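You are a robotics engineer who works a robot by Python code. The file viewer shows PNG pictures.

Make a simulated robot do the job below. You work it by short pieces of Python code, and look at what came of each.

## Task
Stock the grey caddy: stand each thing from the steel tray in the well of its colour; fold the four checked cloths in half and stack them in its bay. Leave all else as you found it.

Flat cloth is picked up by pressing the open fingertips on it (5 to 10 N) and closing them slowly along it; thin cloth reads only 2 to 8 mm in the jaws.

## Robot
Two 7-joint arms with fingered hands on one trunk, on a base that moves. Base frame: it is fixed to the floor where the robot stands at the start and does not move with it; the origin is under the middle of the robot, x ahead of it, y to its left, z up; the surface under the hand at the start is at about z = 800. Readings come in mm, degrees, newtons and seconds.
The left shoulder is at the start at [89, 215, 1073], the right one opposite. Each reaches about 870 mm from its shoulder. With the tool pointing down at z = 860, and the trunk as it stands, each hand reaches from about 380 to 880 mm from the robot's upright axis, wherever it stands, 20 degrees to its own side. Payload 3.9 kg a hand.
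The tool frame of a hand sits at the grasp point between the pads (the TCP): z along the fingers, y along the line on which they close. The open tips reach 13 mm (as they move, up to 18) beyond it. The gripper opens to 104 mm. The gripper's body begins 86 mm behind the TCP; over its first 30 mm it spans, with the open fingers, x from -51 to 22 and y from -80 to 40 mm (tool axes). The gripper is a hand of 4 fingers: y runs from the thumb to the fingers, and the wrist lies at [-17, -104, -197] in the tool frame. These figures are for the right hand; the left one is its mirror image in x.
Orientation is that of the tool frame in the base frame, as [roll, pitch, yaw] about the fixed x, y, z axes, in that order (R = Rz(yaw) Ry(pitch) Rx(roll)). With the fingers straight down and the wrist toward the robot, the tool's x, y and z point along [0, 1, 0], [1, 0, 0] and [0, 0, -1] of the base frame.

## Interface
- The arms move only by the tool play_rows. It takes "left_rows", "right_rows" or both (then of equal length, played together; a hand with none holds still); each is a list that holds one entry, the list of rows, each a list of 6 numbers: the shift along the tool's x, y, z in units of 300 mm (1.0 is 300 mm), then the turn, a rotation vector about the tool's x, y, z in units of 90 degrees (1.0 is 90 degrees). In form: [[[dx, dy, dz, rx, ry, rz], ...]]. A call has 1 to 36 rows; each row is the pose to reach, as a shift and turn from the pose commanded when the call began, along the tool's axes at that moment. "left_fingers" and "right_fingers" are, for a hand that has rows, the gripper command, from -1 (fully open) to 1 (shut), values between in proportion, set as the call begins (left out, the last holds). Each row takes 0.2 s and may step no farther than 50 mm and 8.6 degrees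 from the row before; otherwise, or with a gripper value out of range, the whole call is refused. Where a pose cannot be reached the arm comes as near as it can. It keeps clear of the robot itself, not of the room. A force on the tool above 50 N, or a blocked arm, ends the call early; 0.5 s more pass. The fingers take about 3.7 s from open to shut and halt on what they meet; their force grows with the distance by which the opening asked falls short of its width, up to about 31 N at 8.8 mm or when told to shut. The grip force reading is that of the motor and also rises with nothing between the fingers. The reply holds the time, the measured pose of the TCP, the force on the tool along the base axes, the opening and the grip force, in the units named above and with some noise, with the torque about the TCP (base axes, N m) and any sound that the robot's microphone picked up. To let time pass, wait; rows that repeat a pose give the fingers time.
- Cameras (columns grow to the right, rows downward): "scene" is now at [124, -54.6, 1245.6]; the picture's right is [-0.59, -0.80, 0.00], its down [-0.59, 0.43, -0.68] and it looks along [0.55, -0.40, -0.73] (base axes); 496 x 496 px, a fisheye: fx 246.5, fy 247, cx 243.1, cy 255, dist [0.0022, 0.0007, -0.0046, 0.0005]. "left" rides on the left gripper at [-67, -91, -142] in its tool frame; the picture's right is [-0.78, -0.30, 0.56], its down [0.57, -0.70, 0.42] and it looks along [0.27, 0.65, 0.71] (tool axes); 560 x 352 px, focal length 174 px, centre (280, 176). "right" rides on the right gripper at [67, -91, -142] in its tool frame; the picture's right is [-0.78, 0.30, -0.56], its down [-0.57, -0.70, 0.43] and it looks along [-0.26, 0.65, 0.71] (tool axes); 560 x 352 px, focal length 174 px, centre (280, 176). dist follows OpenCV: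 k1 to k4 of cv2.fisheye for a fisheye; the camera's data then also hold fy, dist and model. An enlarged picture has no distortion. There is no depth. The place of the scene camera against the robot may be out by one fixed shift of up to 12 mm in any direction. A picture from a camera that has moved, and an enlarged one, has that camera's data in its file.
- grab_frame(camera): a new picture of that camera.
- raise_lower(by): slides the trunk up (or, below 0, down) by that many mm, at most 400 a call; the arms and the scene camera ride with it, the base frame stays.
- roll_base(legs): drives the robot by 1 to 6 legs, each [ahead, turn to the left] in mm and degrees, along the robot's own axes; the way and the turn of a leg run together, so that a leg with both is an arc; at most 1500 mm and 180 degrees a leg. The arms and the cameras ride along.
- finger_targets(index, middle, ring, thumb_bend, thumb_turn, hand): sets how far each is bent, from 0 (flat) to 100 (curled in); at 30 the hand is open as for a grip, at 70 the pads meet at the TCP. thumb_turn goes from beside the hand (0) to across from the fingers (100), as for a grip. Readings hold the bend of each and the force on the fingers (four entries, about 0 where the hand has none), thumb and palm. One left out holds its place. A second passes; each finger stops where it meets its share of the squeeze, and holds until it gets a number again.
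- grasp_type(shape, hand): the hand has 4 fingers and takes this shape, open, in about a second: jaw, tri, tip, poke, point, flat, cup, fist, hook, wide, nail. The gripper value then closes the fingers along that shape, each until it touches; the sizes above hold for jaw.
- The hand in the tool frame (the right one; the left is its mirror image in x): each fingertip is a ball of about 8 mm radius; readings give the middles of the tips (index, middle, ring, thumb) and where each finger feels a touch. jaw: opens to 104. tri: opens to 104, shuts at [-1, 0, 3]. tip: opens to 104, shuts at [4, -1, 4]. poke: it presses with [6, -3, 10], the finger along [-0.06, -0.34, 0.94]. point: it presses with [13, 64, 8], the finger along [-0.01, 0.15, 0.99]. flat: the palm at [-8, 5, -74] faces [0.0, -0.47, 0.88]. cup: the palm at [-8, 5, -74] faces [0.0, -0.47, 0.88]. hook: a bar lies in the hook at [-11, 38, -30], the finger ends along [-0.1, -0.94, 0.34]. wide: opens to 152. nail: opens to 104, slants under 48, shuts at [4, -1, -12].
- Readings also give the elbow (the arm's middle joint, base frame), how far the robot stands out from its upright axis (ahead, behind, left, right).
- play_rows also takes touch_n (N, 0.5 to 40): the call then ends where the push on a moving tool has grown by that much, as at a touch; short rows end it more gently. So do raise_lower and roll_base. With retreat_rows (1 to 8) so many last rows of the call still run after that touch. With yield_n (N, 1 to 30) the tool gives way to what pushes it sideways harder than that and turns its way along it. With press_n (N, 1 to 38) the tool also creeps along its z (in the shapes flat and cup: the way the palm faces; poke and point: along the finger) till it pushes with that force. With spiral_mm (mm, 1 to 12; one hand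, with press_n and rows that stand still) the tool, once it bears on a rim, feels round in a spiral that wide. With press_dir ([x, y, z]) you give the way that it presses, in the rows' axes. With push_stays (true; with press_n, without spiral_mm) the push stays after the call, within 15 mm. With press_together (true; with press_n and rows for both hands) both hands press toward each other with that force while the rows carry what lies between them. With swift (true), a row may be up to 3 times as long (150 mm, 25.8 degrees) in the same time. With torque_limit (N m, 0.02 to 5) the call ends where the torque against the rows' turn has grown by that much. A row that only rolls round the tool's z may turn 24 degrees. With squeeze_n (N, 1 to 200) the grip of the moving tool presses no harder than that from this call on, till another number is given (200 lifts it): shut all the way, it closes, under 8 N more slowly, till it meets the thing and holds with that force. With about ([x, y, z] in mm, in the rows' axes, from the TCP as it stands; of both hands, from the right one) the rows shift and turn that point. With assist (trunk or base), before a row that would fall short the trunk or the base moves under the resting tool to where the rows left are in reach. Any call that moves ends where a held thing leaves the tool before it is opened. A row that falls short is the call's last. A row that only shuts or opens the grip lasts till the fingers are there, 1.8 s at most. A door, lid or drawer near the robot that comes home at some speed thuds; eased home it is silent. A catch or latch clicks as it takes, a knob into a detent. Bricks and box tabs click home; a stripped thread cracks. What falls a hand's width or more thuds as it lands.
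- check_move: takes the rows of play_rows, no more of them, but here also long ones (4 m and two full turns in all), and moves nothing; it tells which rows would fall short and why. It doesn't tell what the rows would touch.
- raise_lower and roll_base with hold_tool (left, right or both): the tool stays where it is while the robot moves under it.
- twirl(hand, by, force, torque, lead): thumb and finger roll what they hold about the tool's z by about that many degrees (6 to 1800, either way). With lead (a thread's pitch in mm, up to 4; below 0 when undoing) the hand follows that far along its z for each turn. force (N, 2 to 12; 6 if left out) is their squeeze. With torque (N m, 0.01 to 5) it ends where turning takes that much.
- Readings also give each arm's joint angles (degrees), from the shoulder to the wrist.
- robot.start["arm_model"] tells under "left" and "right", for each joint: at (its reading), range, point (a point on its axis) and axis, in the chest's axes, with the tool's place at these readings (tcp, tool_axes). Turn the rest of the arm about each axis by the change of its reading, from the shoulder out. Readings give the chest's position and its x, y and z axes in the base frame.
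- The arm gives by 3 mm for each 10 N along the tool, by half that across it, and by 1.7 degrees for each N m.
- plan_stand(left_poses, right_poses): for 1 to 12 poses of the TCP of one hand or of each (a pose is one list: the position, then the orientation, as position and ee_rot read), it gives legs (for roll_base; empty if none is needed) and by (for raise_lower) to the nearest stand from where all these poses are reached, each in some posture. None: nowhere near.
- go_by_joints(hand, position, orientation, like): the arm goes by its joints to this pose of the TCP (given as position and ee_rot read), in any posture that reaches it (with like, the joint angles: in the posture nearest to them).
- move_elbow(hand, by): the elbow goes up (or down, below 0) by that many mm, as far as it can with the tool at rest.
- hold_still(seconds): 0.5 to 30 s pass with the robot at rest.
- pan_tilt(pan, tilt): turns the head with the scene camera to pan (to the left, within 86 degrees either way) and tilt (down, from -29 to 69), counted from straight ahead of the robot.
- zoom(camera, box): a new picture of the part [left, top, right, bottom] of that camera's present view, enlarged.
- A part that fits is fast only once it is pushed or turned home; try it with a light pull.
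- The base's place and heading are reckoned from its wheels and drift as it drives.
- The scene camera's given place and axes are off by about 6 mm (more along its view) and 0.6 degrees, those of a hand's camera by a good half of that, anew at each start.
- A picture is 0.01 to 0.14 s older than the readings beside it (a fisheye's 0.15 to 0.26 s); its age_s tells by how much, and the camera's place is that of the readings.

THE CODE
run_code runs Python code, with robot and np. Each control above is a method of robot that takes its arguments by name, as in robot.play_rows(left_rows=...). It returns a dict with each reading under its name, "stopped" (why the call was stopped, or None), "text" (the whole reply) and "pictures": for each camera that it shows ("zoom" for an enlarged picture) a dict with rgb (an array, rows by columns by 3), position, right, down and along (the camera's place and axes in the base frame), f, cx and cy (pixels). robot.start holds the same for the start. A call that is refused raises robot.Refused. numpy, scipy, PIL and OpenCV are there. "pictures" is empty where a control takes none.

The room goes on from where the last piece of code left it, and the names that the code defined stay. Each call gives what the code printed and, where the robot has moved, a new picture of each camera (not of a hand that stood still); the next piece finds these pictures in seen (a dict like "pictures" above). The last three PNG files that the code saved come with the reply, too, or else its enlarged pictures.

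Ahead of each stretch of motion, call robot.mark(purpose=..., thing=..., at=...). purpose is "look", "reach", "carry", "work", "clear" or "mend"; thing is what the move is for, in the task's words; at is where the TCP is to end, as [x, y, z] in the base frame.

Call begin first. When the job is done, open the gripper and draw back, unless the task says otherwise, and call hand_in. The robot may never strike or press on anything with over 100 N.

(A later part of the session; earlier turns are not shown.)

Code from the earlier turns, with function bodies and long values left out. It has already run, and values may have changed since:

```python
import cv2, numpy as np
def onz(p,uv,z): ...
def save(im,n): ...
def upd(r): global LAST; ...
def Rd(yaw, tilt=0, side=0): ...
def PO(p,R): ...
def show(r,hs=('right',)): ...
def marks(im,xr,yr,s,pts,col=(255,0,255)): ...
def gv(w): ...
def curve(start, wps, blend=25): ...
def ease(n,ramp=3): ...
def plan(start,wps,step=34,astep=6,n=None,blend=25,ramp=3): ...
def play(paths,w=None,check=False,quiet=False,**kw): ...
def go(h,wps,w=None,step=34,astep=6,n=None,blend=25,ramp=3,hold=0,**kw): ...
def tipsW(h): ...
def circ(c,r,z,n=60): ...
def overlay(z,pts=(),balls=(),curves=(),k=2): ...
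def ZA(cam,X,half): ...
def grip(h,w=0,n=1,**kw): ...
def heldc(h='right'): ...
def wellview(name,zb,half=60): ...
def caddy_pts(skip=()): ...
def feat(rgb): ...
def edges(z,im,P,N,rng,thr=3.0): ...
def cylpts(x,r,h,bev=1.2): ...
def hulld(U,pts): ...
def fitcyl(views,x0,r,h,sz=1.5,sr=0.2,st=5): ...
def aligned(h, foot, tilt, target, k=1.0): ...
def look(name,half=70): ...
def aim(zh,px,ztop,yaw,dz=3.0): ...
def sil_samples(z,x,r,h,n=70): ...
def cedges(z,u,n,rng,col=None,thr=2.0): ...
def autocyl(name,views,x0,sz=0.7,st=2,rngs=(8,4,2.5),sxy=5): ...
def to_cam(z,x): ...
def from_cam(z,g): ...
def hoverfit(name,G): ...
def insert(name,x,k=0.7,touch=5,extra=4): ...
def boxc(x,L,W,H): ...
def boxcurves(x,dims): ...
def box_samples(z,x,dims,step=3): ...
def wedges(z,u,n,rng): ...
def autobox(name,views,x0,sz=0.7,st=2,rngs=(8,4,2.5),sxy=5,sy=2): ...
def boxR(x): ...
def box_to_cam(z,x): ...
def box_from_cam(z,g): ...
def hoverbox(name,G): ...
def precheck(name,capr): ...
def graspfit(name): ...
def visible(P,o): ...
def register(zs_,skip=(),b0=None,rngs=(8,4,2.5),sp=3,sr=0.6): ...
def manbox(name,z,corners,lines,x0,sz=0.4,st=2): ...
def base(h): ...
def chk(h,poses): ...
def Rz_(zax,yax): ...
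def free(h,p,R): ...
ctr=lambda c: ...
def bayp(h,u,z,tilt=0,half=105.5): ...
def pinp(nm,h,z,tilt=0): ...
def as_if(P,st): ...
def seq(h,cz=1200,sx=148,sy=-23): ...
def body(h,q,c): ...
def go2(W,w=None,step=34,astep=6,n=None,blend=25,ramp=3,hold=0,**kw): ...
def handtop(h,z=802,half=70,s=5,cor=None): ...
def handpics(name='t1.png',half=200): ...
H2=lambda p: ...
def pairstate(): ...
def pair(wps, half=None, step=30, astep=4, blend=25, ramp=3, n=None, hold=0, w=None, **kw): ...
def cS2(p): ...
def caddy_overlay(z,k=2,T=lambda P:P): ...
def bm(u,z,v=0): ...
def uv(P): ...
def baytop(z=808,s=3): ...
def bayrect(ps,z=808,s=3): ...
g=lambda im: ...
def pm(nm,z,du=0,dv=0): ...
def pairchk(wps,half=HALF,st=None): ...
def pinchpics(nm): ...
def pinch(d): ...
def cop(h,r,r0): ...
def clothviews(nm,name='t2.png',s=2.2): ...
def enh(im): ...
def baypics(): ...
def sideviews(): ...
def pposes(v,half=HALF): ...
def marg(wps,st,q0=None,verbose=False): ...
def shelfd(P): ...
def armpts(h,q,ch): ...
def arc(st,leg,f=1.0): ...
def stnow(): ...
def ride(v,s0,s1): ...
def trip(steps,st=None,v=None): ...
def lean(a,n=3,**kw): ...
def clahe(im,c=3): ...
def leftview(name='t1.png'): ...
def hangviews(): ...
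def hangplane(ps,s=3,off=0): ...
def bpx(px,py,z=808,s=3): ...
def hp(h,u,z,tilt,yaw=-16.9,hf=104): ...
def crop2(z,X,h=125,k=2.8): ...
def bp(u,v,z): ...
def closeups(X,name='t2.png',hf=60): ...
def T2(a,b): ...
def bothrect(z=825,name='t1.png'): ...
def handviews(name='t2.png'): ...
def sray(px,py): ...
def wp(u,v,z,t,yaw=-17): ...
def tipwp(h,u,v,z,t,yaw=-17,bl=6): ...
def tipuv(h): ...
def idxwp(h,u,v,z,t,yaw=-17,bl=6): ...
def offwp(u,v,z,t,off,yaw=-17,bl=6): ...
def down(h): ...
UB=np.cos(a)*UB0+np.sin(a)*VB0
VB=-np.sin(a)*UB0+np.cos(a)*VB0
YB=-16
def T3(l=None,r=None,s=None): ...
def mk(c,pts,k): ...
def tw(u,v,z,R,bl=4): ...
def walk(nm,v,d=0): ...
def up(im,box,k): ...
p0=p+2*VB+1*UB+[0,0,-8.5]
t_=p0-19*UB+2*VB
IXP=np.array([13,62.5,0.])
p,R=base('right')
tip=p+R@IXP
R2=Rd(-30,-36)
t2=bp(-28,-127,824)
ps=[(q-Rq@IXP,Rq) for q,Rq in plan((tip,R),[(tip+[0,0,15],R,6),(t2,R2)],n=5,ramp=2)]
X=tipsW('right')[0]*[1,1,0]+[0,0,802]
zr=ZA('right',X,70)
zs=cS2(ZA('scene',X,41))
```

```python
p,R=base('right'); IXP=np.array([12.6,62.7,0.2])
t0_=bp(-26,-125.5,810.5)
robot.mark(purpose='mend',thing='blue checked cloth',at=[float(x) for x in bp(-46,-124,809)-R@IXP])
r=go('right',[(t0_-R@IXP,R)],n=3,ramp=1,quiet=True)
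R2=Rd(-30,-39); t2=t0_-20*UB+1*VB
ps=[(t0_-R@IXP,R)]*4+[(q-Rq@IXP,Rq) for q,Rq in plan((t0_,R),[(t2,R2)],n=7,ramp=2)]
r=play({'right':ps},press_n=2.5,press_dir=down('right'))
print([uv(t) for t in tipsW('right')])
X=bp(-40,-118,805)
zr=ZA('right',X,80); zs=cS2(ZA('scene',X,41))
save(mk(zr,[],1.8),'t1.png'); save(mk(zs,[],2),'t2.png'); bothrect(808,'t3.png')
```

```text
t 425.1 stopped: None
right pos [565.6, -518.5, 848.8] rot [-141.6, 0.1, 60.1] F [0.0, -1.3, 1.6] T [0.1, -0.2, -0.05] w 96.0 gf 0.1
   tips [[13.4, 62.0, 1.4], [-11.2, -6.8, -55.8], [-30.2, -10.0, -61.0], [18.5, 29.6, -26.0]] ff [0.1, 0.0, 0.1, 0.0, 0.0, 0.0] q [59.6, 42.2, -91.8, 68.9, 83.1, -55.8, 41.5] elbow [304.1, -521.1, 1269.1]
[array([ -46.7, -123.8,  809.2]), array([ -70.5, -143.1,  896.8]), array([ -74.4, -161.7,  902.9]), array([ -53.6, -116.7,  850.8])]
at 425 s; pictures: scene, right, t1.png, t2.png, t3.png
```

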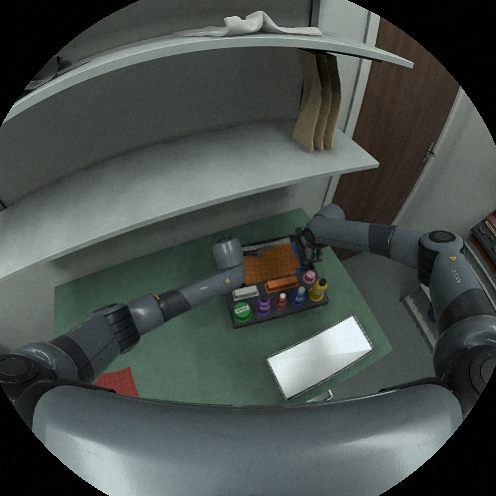

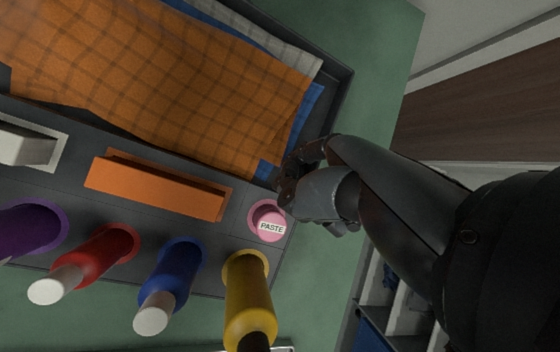

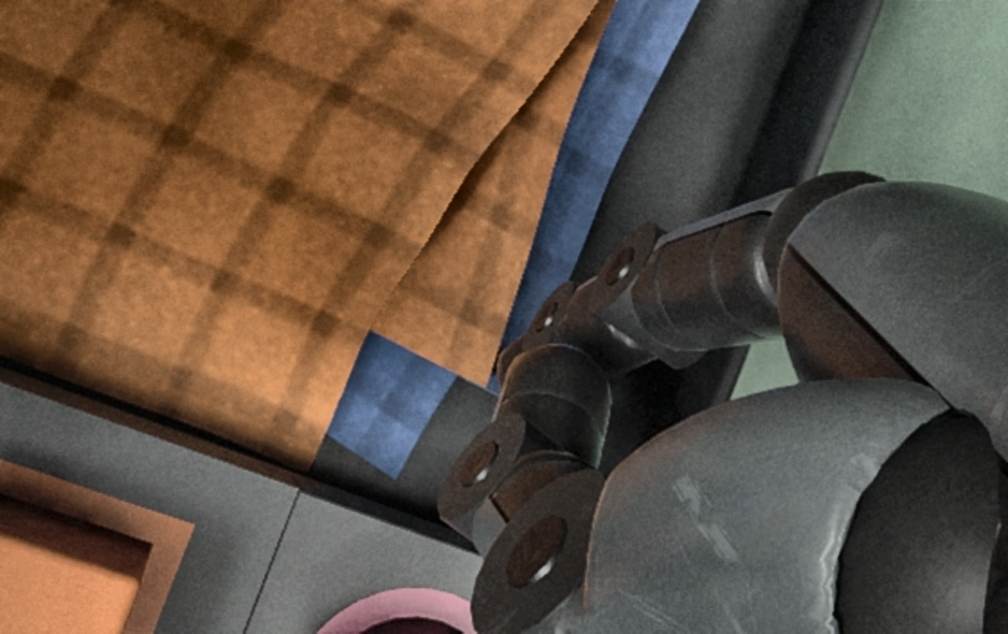

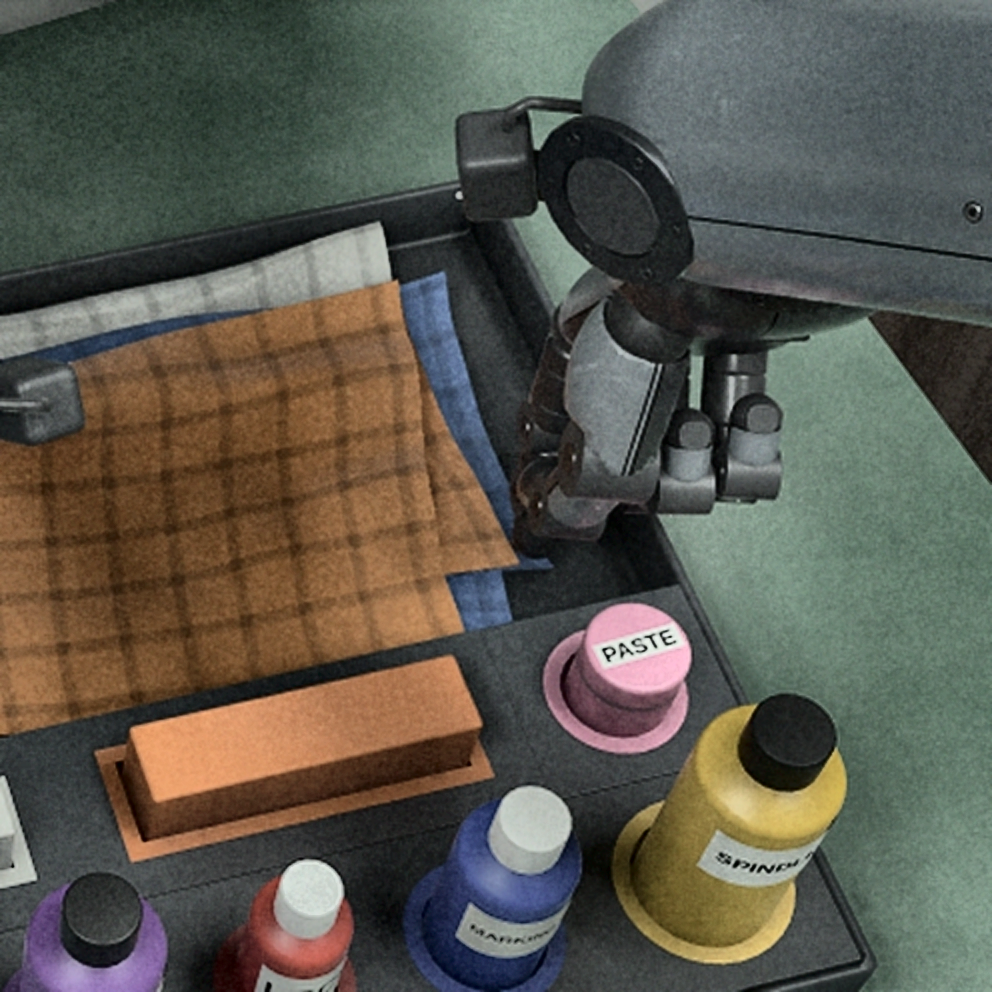

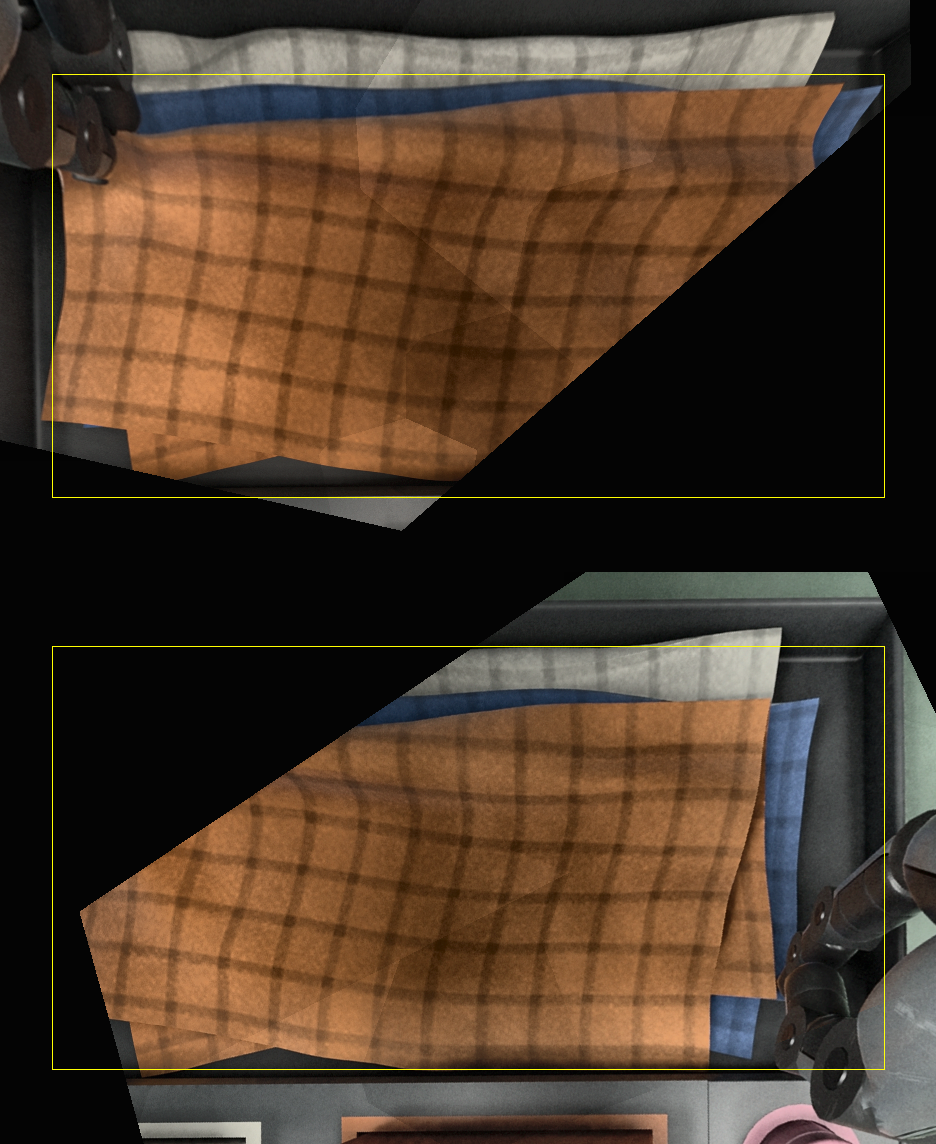

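```python
p,R=base('right'); tip=p+R@IXP
R2=Rd(-20,-52); t2=bp(-70,-103,824)
ps=[(q-Rq@IXP,Rq) for q,Rq in plan((tip,R),[(tip+[0,0,20],R,8),(t2+[0,0,5],R2,4),(t2,R2)],step=12,astep=4,ramp=2)]
c=play({'right':ps+[(bp(-70,-103,809)-R2@IXP,R2),(bp(-58,-120,809)-R2@IXP,R2)]},check=True)
if 'every row is in reach' in c['text']:
    robot.mark(purpose='mend',thing='blue checked cloth',at=[float(x) for x in t2-R2@IXP])
    r=play({'right':ps+[ps[-1]]},touch_n=4)
    print([uv(t) for t in tipsW('right')])
    X=tipsW('right')[0]*[1,1,0]+[0,0,802]
    zr=ZA('right',X,70); zs=cS2(ZA('scene',X,41))
    save(mk(zr,[X],1.8),'t1.png'); save(mk(zs,[X],2),'t2.png')
```

```text
every row is in reach
right fingertips at the last pose, as now bent (base frame): [[601.0, -523.0, 809.0], [597.0, -546.0, 898.0], [592.0, -565.0, 903.0], [606.0, -519.0, 850.0]]
t 427.8 stopped: None
right pos [556.4, -502.4, 873.3] rot [-127.3, 0.0, 69.9] F [-1.4, -1.3, 0.2] T [0.17, -0.19, -0.13] w 96.0 gf 0.1
   tips [[12.7, 62.8, -0.3], [-11.2, -6.8, -55.8], [-30.2, -10.0, -61.0], [18.5, 29.6, -26.0]] ff [0.0, 0.0, 0.1, 0.1, 0.0, 0.0] q [62.2, 32.1, -89.0, 53.9, 93.0, -73.0, 22.8] elbow [344.1, -488.0, 1261.0]
[array([ -70.4, -102.3,  823.5]), array([ -70.2, -126.3,  912.5]), array([ -69.4, -145.4,  918.2]), array([-69.6, -96.6, 865.5])]
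at 428 s; pictures: scene, right, t1.png, t2.png
```

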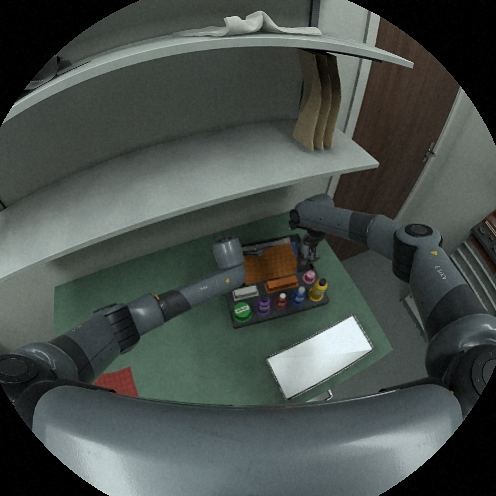

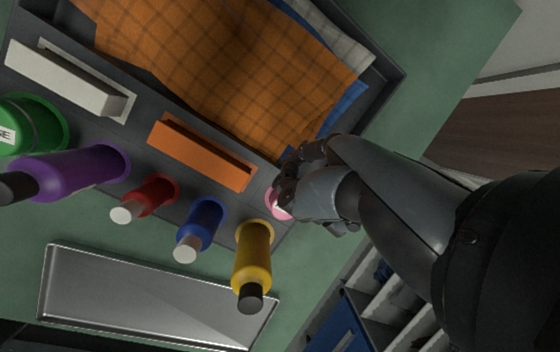

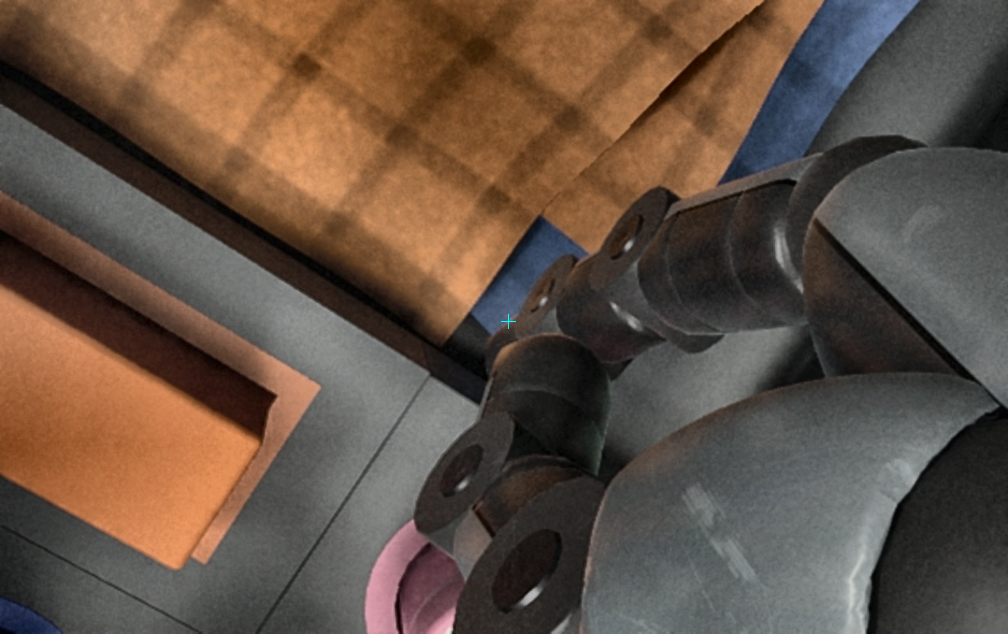

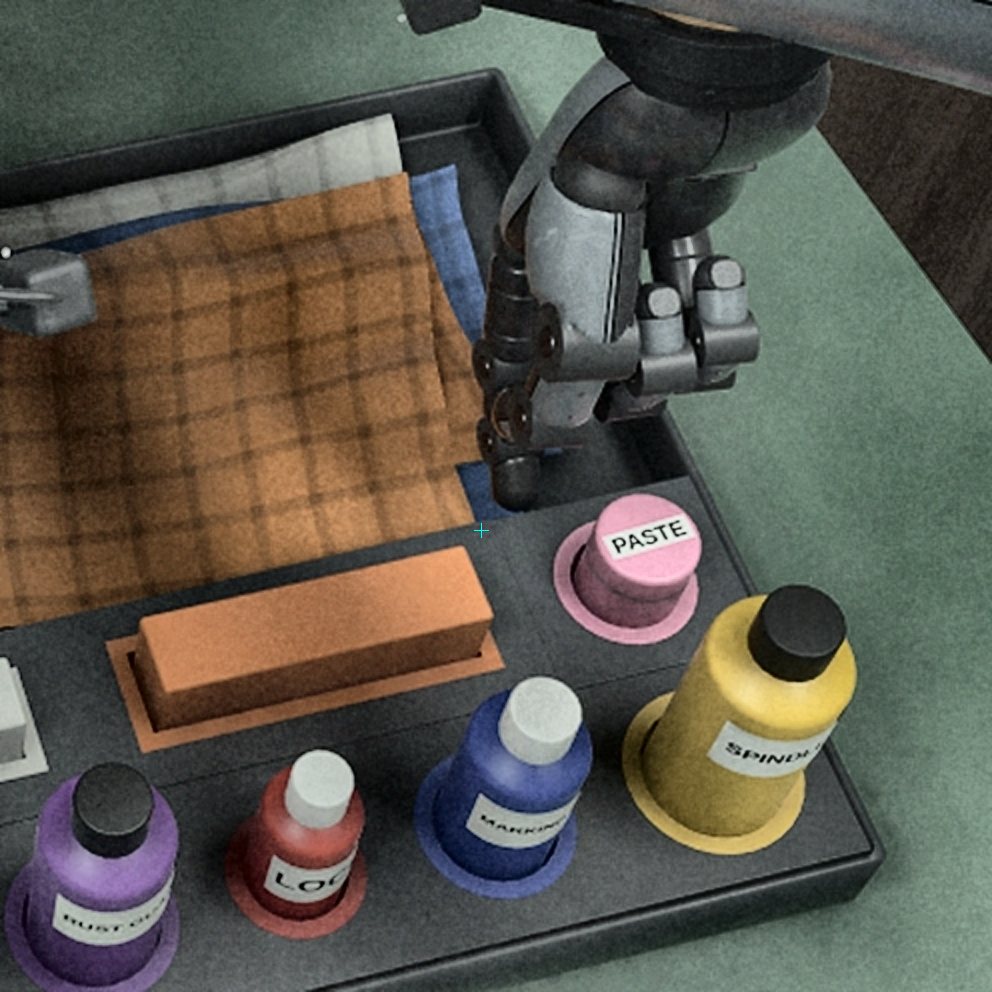

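```python
p,R=base('right')
t0_=bp(-68.5,-103,811.5)
t2=t0_+10*UB-17*VB
robot.mark(purpose='mend',thing='blue checked cloth',at=[float(x) for x in t2-R@IXP])
r=go('right',[(t0_-R@IXP,R)],n=3,ramp=1,quiet=True)
ps=[(t0_-R@IXP,R)]*4+[(q-Rq@IXP,Rq) for q,Rq in plan((t0_,R),[(t0_+3*UB-9*VB,R,4),(t2,R)],n=7,ramp=2)]
r=play({'right':ps},press_n=2.5,press_dir=down('right'))
print([uv(t) for t in tipsW('right')])
X=bp(-50,-118,805)
zr=ZA('right',X,80); zs=cS2(ZA('scene',X,41))
save(mk(zr,[],1.8),'t1.png'); save(mk(zs,[],2),'t2.png'); bothrect(808,'t3.png')
```

```text
t 431.3 stopped: None
right pos [563.2, -521.5, 859.8] rot [-127.3, -0.1, 70.1] F [-2.2, 0.3, 2.7] T [0.24, -0.17, -0.05] w 0.0 gf 0.1
   tips [[13.0, 61.6, 1.2], [-11.2, -6.8, -55.8], [-30.2, -10.0, -61.0], [18.5, 29.6, -26.0]] ff [0.0, 0.0, 0.1, 0.1, 0.1, 0.0] q [61.3, 23.5, -87.1, 36.4, 93.7, -73.9, 13.3] elbow [365.1, -453.9, 1242.9]
[array([ -60.5, -118.2,  810.1]), array([ -58.4, -142.8,  899. ]), array([ -57.5, -161.9,  904.7]), array([ -57.9, -112.9,  852. ])]
at 431 s; pictures: scene, right, t1.png, t2.png, t3.png
```

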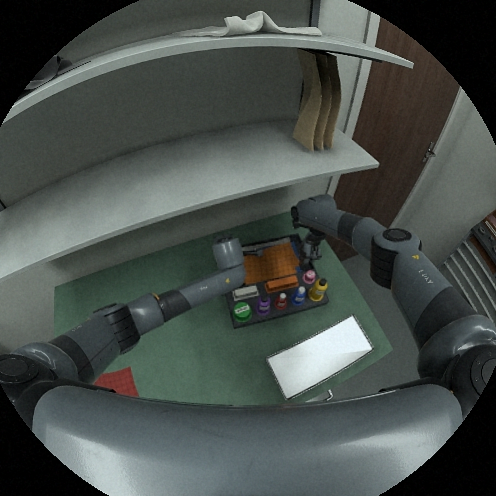

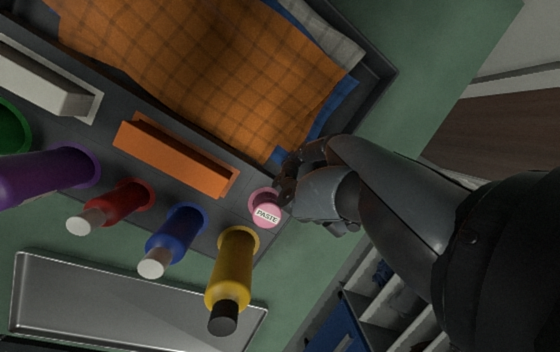

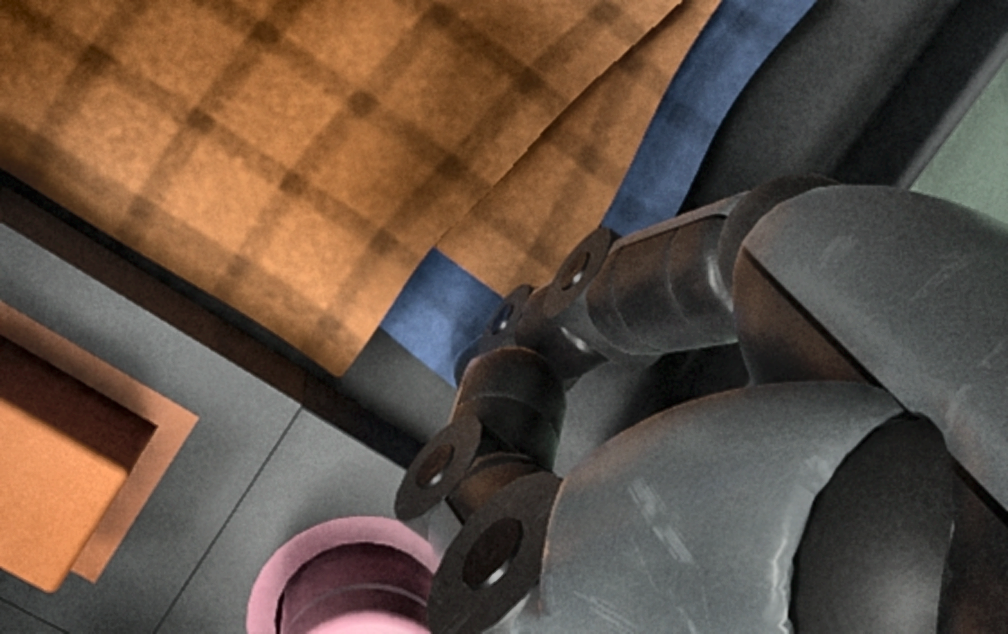

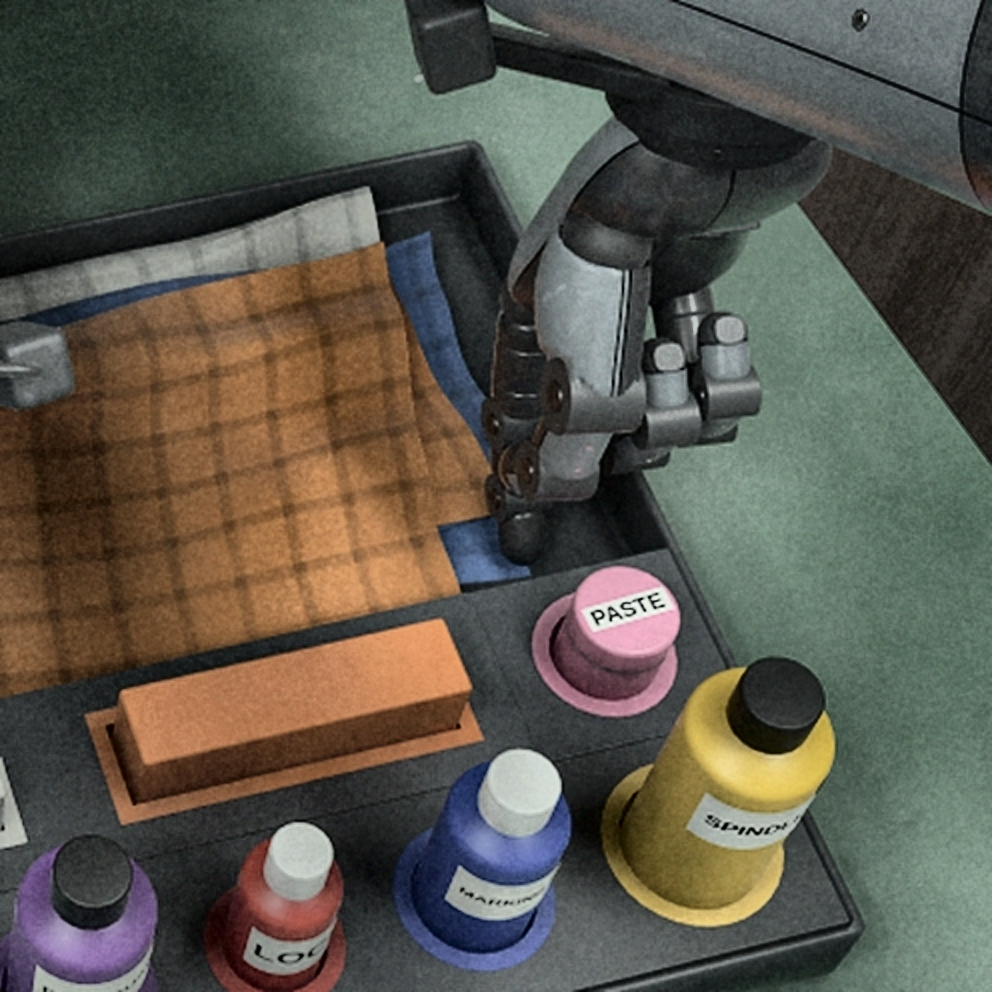

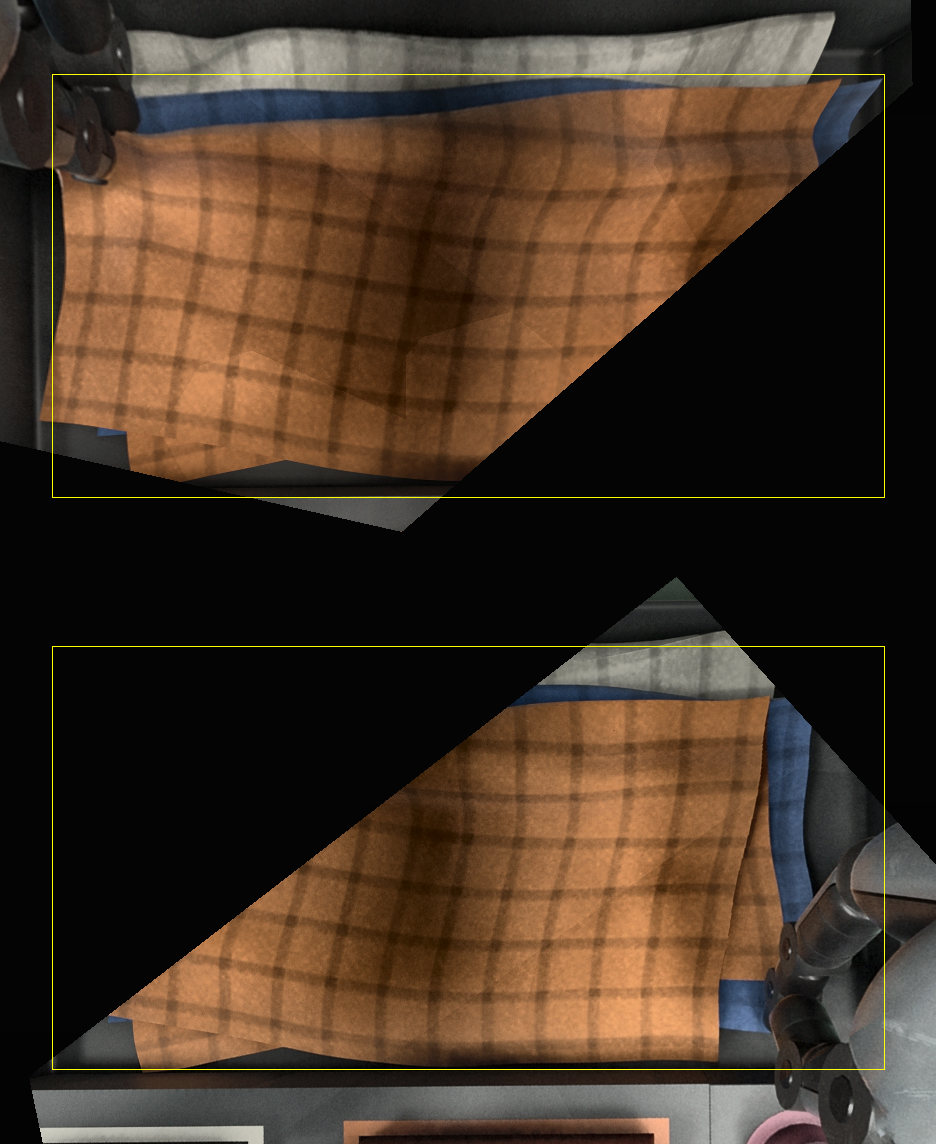

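```python
p,R=base('left')
t_=p-12*VB-4*UB+[0,0,75]
robot.mark(purpose='mend',thing='orange checked cloth',at=[float(x) for x in t_])
pr_,Rr_=base('right'); tip=pr_+Rr_@IXP
Rh=Rd(YB,-10)
W={'left':[(t_,R)],'right':[(pr_+[0,0,30]+5*UB,Rr_,15),(bp(10,-110,895),Rh)]}
n=max(len(plan(base(h),W[h],20,6)) for h in W); print(n)
c=play({h:plan(base(h),W[h],20,6,n) for h in W},check=True)
print(uv(t_+R@np.array([-67,-91,-142])),uv(bp(10,-110,895)+Rh@np.array([67,-91,-142])))
if 'every row is in reach' in c['text']:
    r=go2(W,n=n)
    r=upd(robot.grasp_type(shape='tri',hand='right')); print(r['right_fingertips'],r['right_bend'],r['right_grip_width'])
    save(baytop(),'t1.png'); bothrect(825,'t2.png')
```

```text
12
every row is in reach
left fingertips at the last pose, as now bent (base frame): [[760.0, -332.0, 913.0], [762.0, -314.0, 914.0], [759.0, -293.0, 980.0], [750.0, -320.0, 913.0]]
right fingertips at the last pose, as now bent (base frame): [[734.0, -539.0, 883.0], [672.0, -545.0, 951.0], [664.0, -563.0, 956.0], [710.0, -526.0, 915.0]]
[ -62.9   48.2 1053.5] [ -54.8  -42.9 1050.6]
t 434.2 stopped: None
left pos [757.9, -323.3, 916.2] rot [177.3, 0.0, 74.0] F [0.2, 0.2, -0.5] T [-0.05, 0.0, -0.03] w 0.0 gf 30.9
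   tips [[-7.2, 3.5, 3.4], [10.8, 1.2, 3.3], [30.6, -6.4, -64.2], [1.6, -8.8, 2.8]] ff [0.1, 0.0, 0.0, 0.0, 0.1, 0.0] q [33.7, 19.2, -57.6, 78.4, -0.5, -70.2, 79.2] elbow [559.0, 57.0, 1142.2]
right pos [671.9, -534.5, 894.0] rot [-170.1, 0.2, 73.7] F [-0.4, -0.9, 0.1] T [0.13, -0.05, 0.04] w 96.0 gf 0.2
   tips [[12.6, 62.9, 0.1], [-11.2, -6.8, -55.8], [-30.2, -10.0, -61.0], [18.5, 29.6, -26.0]] ff [0.0, 0.1, 0.1, 0.0, 0.0, 0.1] q [59.0, 45.2, -89.6, 75.5, 54.0, -36.3, 49.5] elbow [291.9, -530.1, 1275.0]
[[12.1, 60.4, 2.0], [-11.0, 51.7, 5.0], [-30.0, -7.7, -55.0], [2.0, -56.3, 1.8]] [30.0, 36.0, 96.0, 36.0, 97.0] 91.6
at 435 s; pictures: scene, right, left, t1.png, t2.png
```

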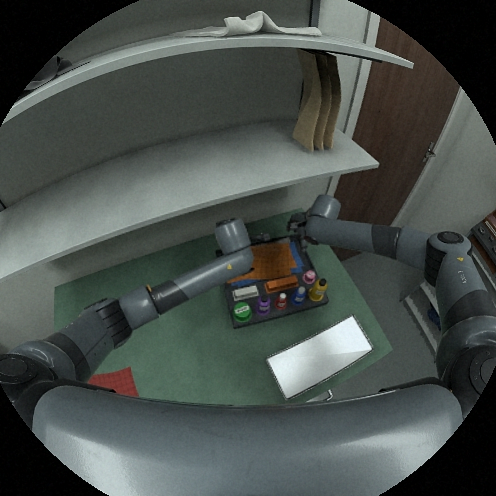

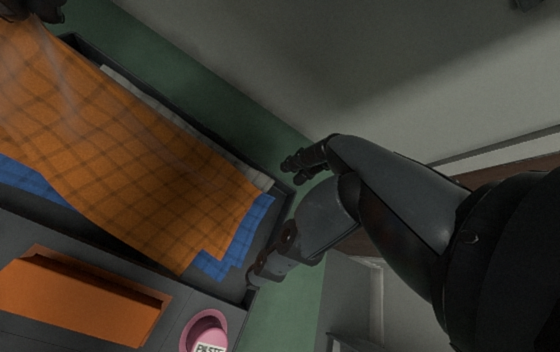

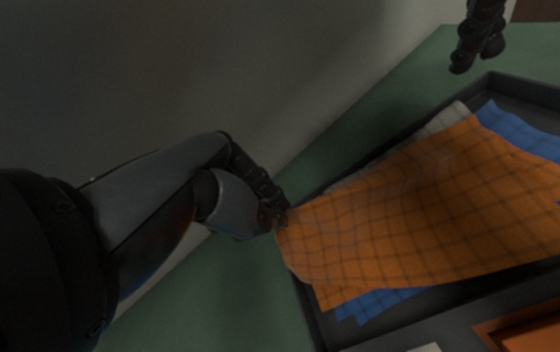

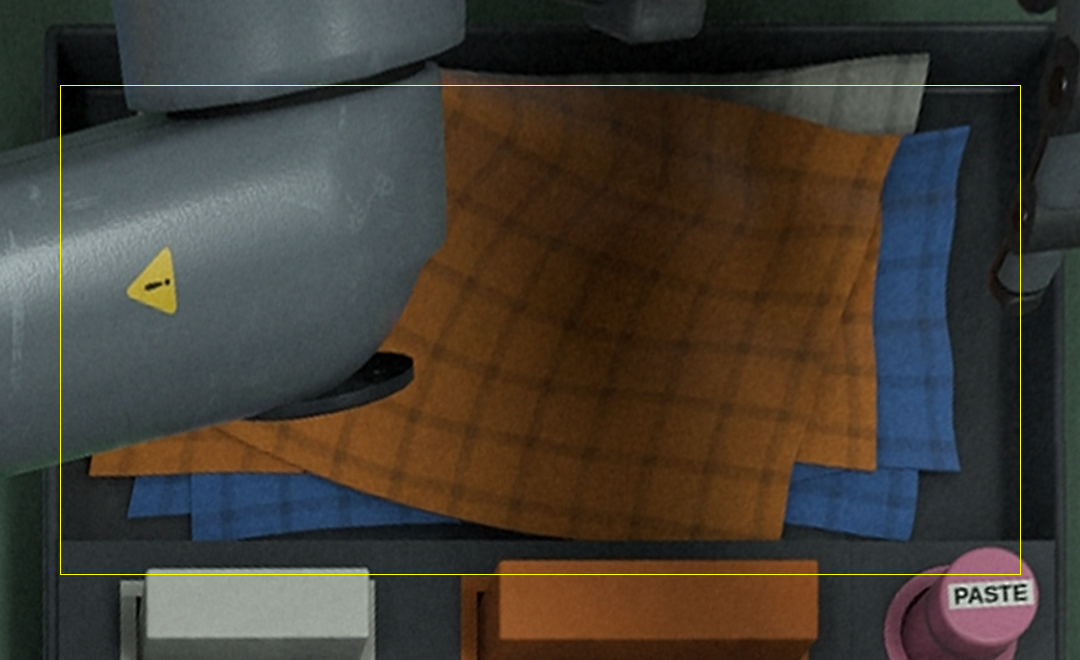

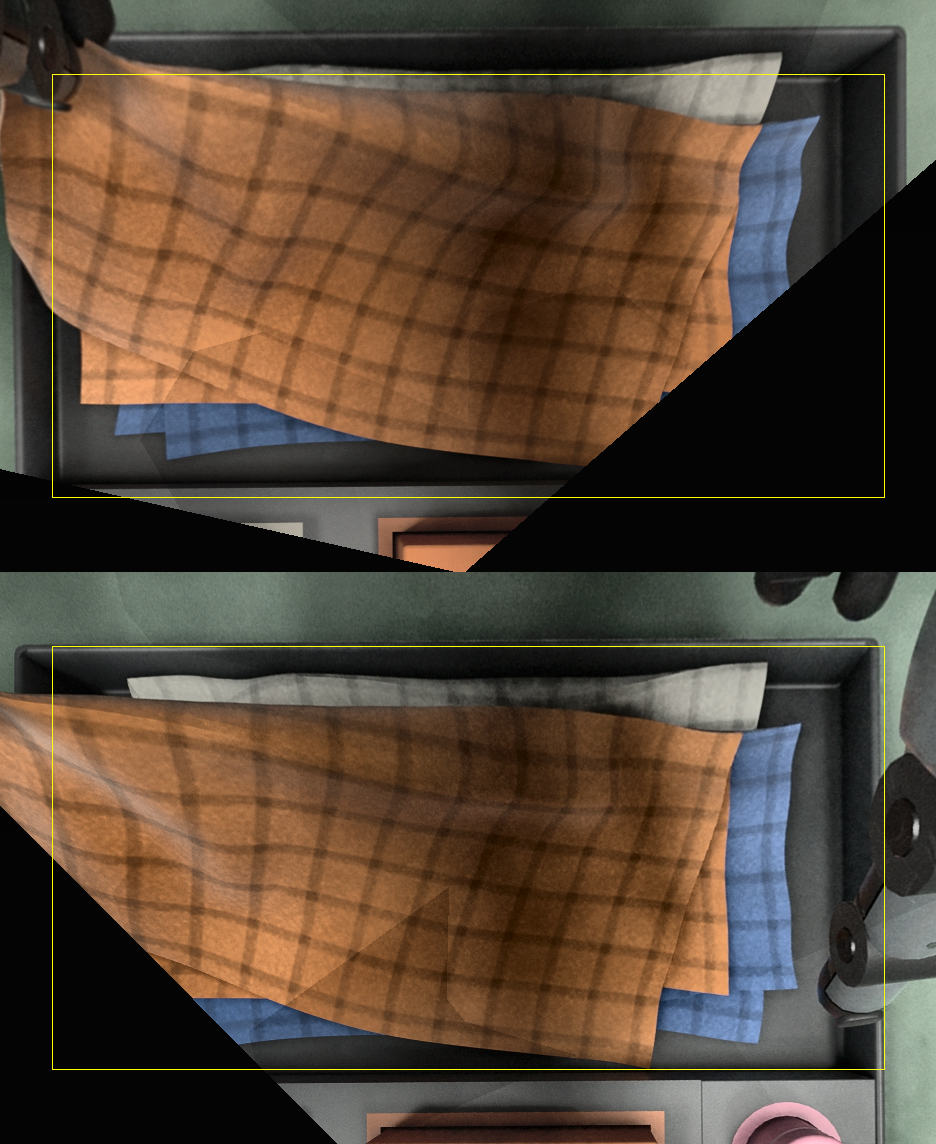

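```python
p,R=base('left'); print(uv(p))
tl=bp(72,110,932)
robot.mark(purpose='mend',thing='orange checked cloth',at=[float(x) for x in tl])
Rh=Rd(YB,-4)
W={'left':[(tl,Rd(YB,0))],'right':[(bp(36,-80,885),Rh)]}
r=go2(W,w={'left':None,'right':50},n=10)
save(baytop(),'t1.png'); bothrect(835,'t2.png')
X=bp(45,-60,835)
zl=ZA('left',X,70); zr=ZA('right',X,90)
save(np.vstack([mk(zl,[],1.8),mk(zr,[],1.8)]),'t3.png')
```

```text
[ 35.5 115.  916.5]
t 437.7 stopped: None
left pos [791.9, -338.6, 931.9] rot [-179.8, -0.1, 73.9] F [0.1, -0.1, -0.4] T [-0.01, 0.0, 0.0] w 0.0 gf 31.0
   tips [[-7.2, 3.5, 3.4], [10.8, 1.2, 3.3], [30.6, -6.4, -64.2], [1.6, -8.8, 2.8]] ff [0.1, 0.1, 0.0, 0.0, 0.1, 0.0] q [39.7, 16.9, -54.4, 70.8, 6.8, -69.0, 73.5] elbow [572.1, 29.9, 1160.1]
right pos [705.4, -511.2, 885.6] rot [-175.8, 0.1, 73.7] F [-0.5, -0.7, -0.3] T [0.09, -0.08, 0.04] w 50.4 gf 0.0
   tips [[10.1, 33.0, 3.5], [-10.9, 32.4, 3.6], [-29.5, -7.1, -52.7], [-0.6, -34.0, 3.1]] ff [0.0, 0.0, 0.0, 0.0, 0.0, 0.0] q [56.3, 39.7, -87.6, 71.1, 42.4, -33.5, 57.3] elbow [302.9, -513.0, 1252.0]
at 438 s; pictures: scene, right, left, t1.png, t2.png, t3.png
```

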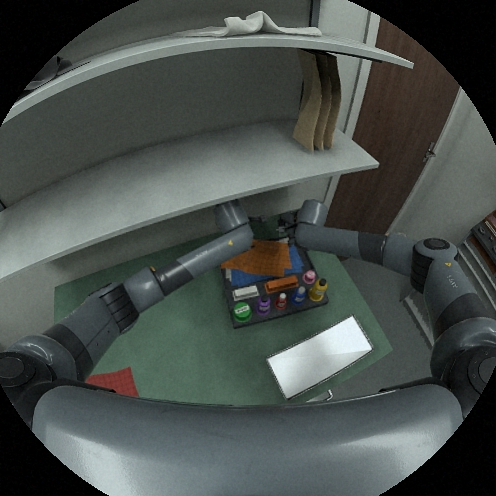

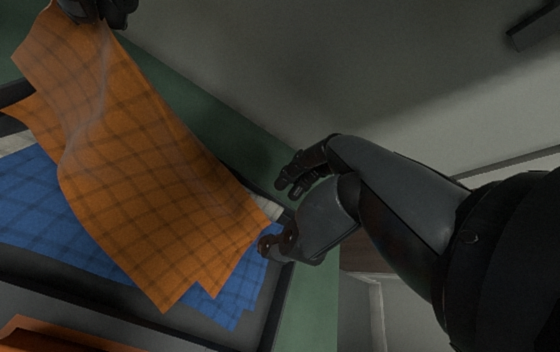

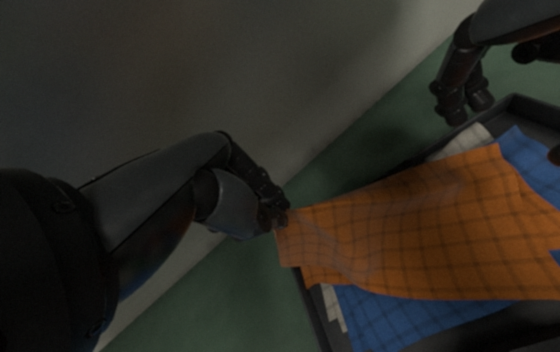

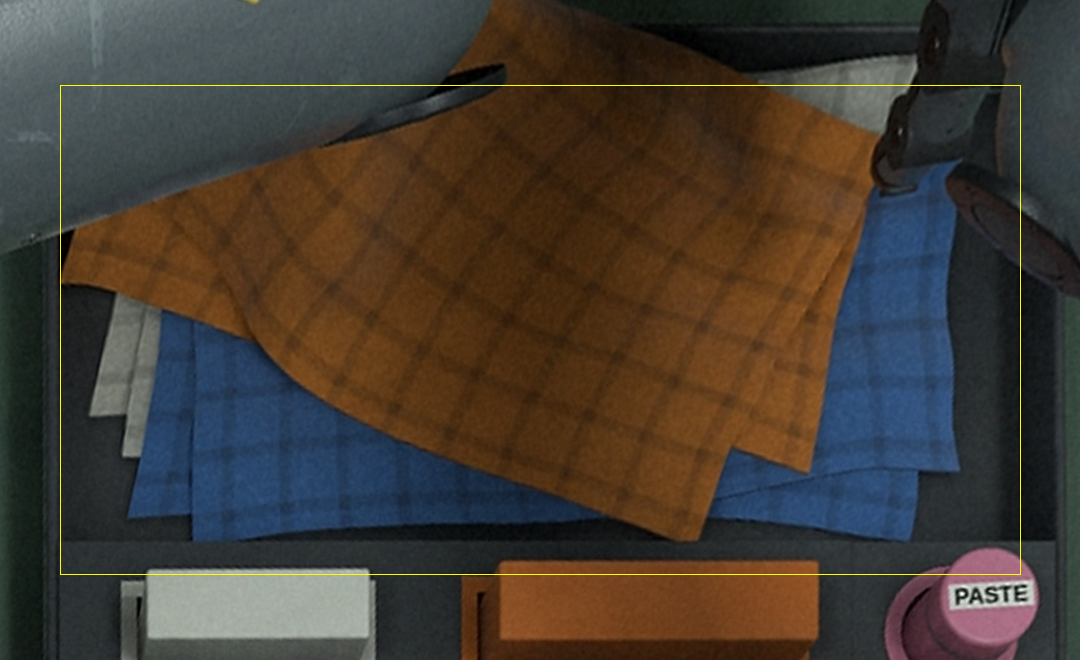

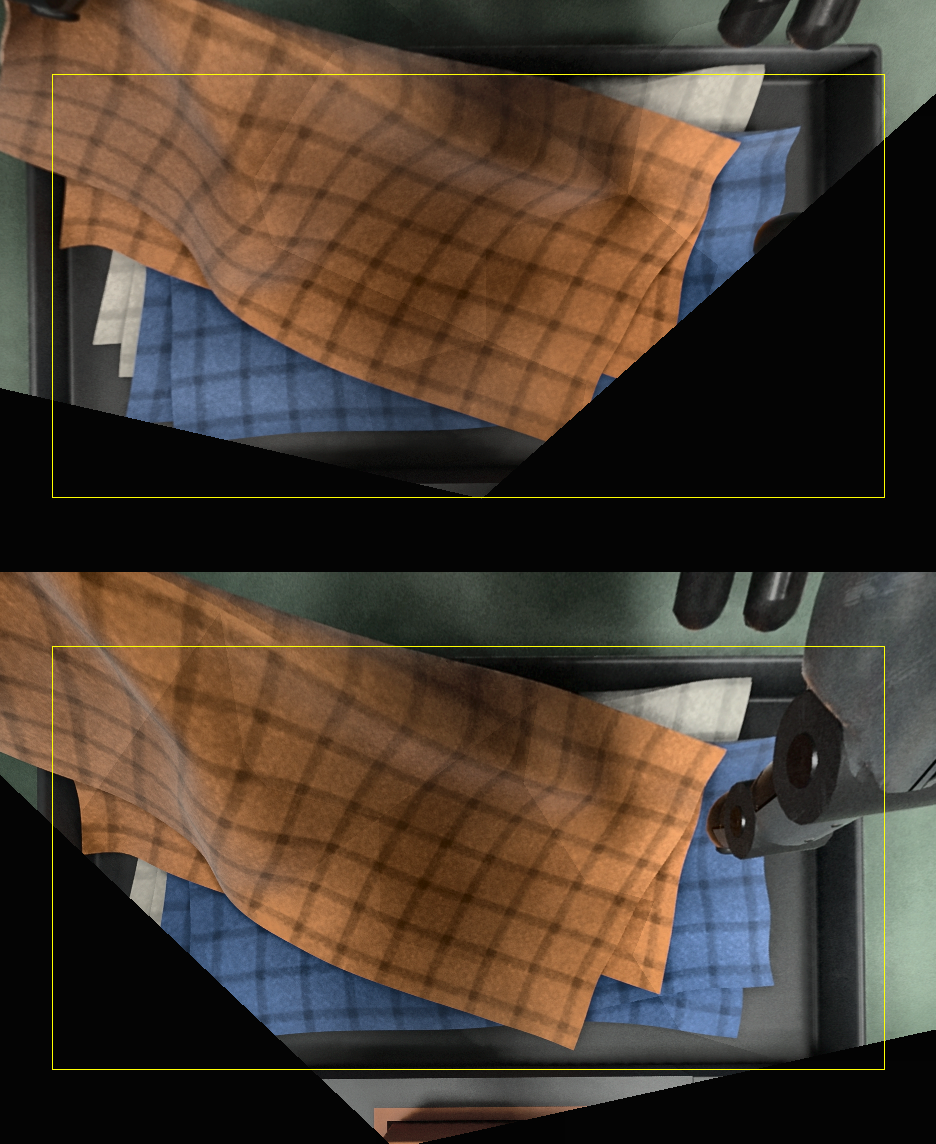

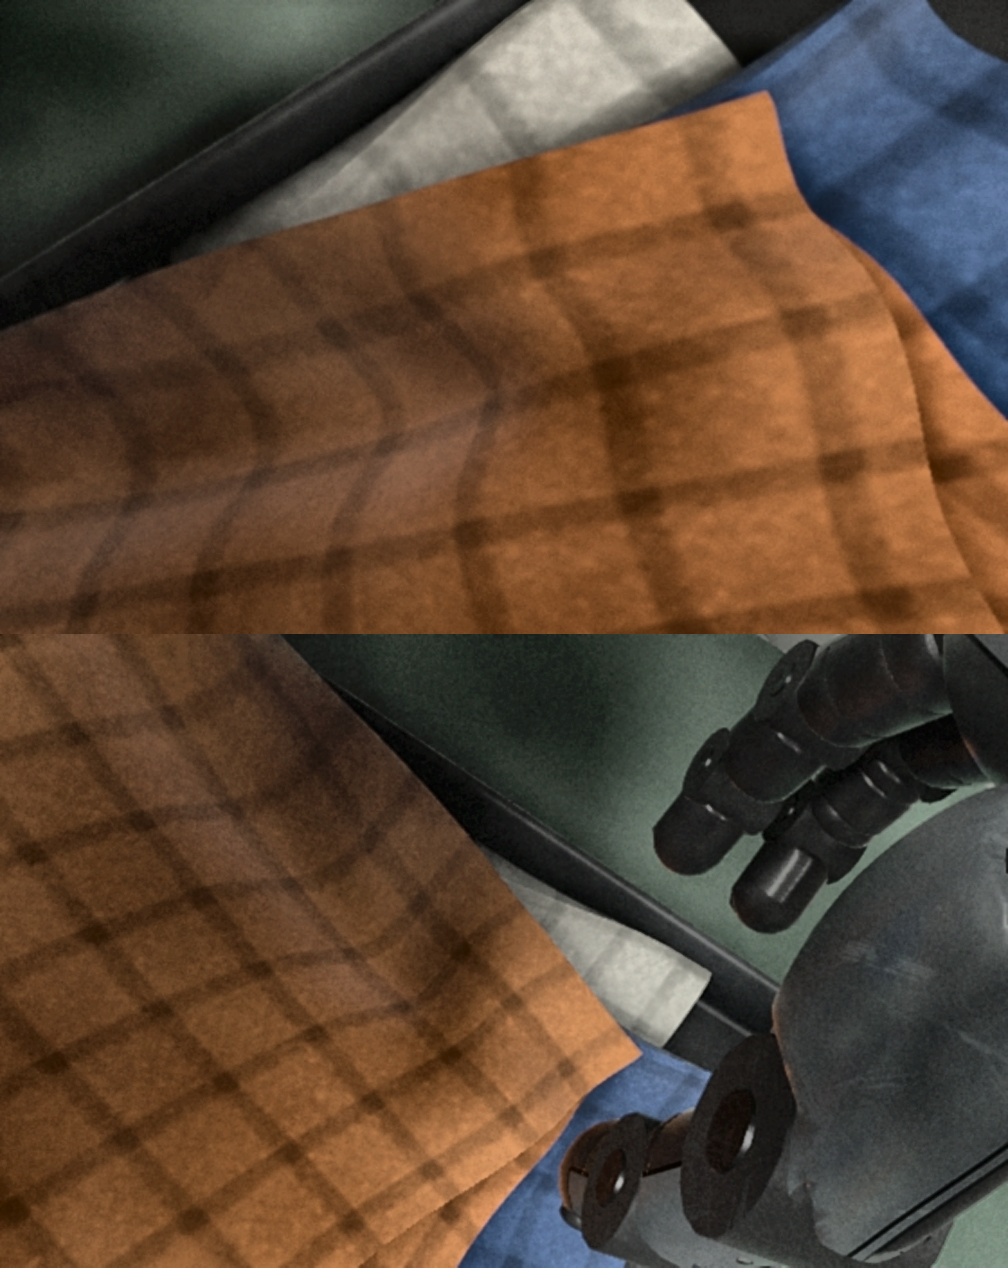

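```python
for nm_,a_,b_ in [('6x1',(802,322),(512,484)),('6x2',(610,368),(453,422)),('6x3',(492,405),(408,378)),('6x4',(388,440),(355,321)),('6x5',(262,465),(295,251)),('6x6',(137,495),(222,180)),
    ('7x1',(727,215),(567,432)),('7x2',(540,262),(510,368)),('7x3',(420,305),(460,312)),('7x4',(330,333),(422,265)),
    ('5x1',(840,465),(437,542)),('5x2',(640,502),(373,468)),('5x3',(472,537),(320,403)),('5x4',(340,560),(262,335)),('5x5',(205,585),(205,265)),('fold end',(768,92),(642,418))]:
    X_,e_=T3(l=a_,r=b_); print(nm_,X_,e_,'right ray',uv(onz(zr,np.array(b_)/1.8,X_[2]-8)))
print(uv(np.array(zl['position'])),uv(np.array(zr['position'])))
```

```text
6x1 [ 25.8 -87.6 814.6] [6.0, 6.0] right ray [ 22.6 -86.8 806.6]
6x2 [ 32.4 -69.  812. ] [6.3, 6.3] right ray [ 29.  -67.6 804. ]
6x3 [ 35.5 -54.5 812.7] [6.1, 6.1] right ray [ 32.3 -52.8 804.7]
6x4 [ 34.5 -35.6 829.1] [5.9, 5.9] right ray [ 31.7 -33.6 821.1]
6x5 [ 35.8 -17.2 842.9] [6.4, 6.4] right ray [ 32.7 -14.6 834.9]
6x6 [ 36.5   0.5 854.5] [7.3, 7.3] right ray [ 32.6   3.8 846.5]
7x1 [ 44.  -96.1 811.7] [6.0, 6.0] right ray [ 41.5 -95.2 803.7]
7x2 [ 50.8 -75.7 811.6] [6.4, 6.4] right ray [ 48.  -74.2 803.6]
7x3 [ 51.1 -55.7 822.8] [6.0, 6.0] right ray [ 48.8 -53.9 814.8]
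7x4 [ 51.8 -41.3 831.5] [5.7, 5.7] right ray [ 49.9 -39.3 823.5]
5x1 [  9.6 -80.7 802.6] [5.8, 5.8] right ray [  6.  -80.  794.6]
5x2 [ 15.5 -58.1 809. ] [5.9, 5.9] right ray [ 11.9 -56.8 801. ]
5x3 [ 22.6 -41.  804.7] [5.4, 5.4] right ray [ 19.7 -39.4 796.7]
5x4 [ 25.4 -21.7 818.3] [5.7, 5.7] right ray [ 22.4 -19.6 810.3]
5x5 [ 30.3  -4.3 822.8] [5.5, 5.5] right ray [ 27.6  -1.7 814.8]
fold end [  56.2 -112.7  814.3] [5.9, 5.9] right ray [  54.2 -111.9  806.3]
[ -17.9   41.7 1074.5] [ -43.9  -12.  1034.3]
at 438 s; pictures: none, as the robot has not moved
```

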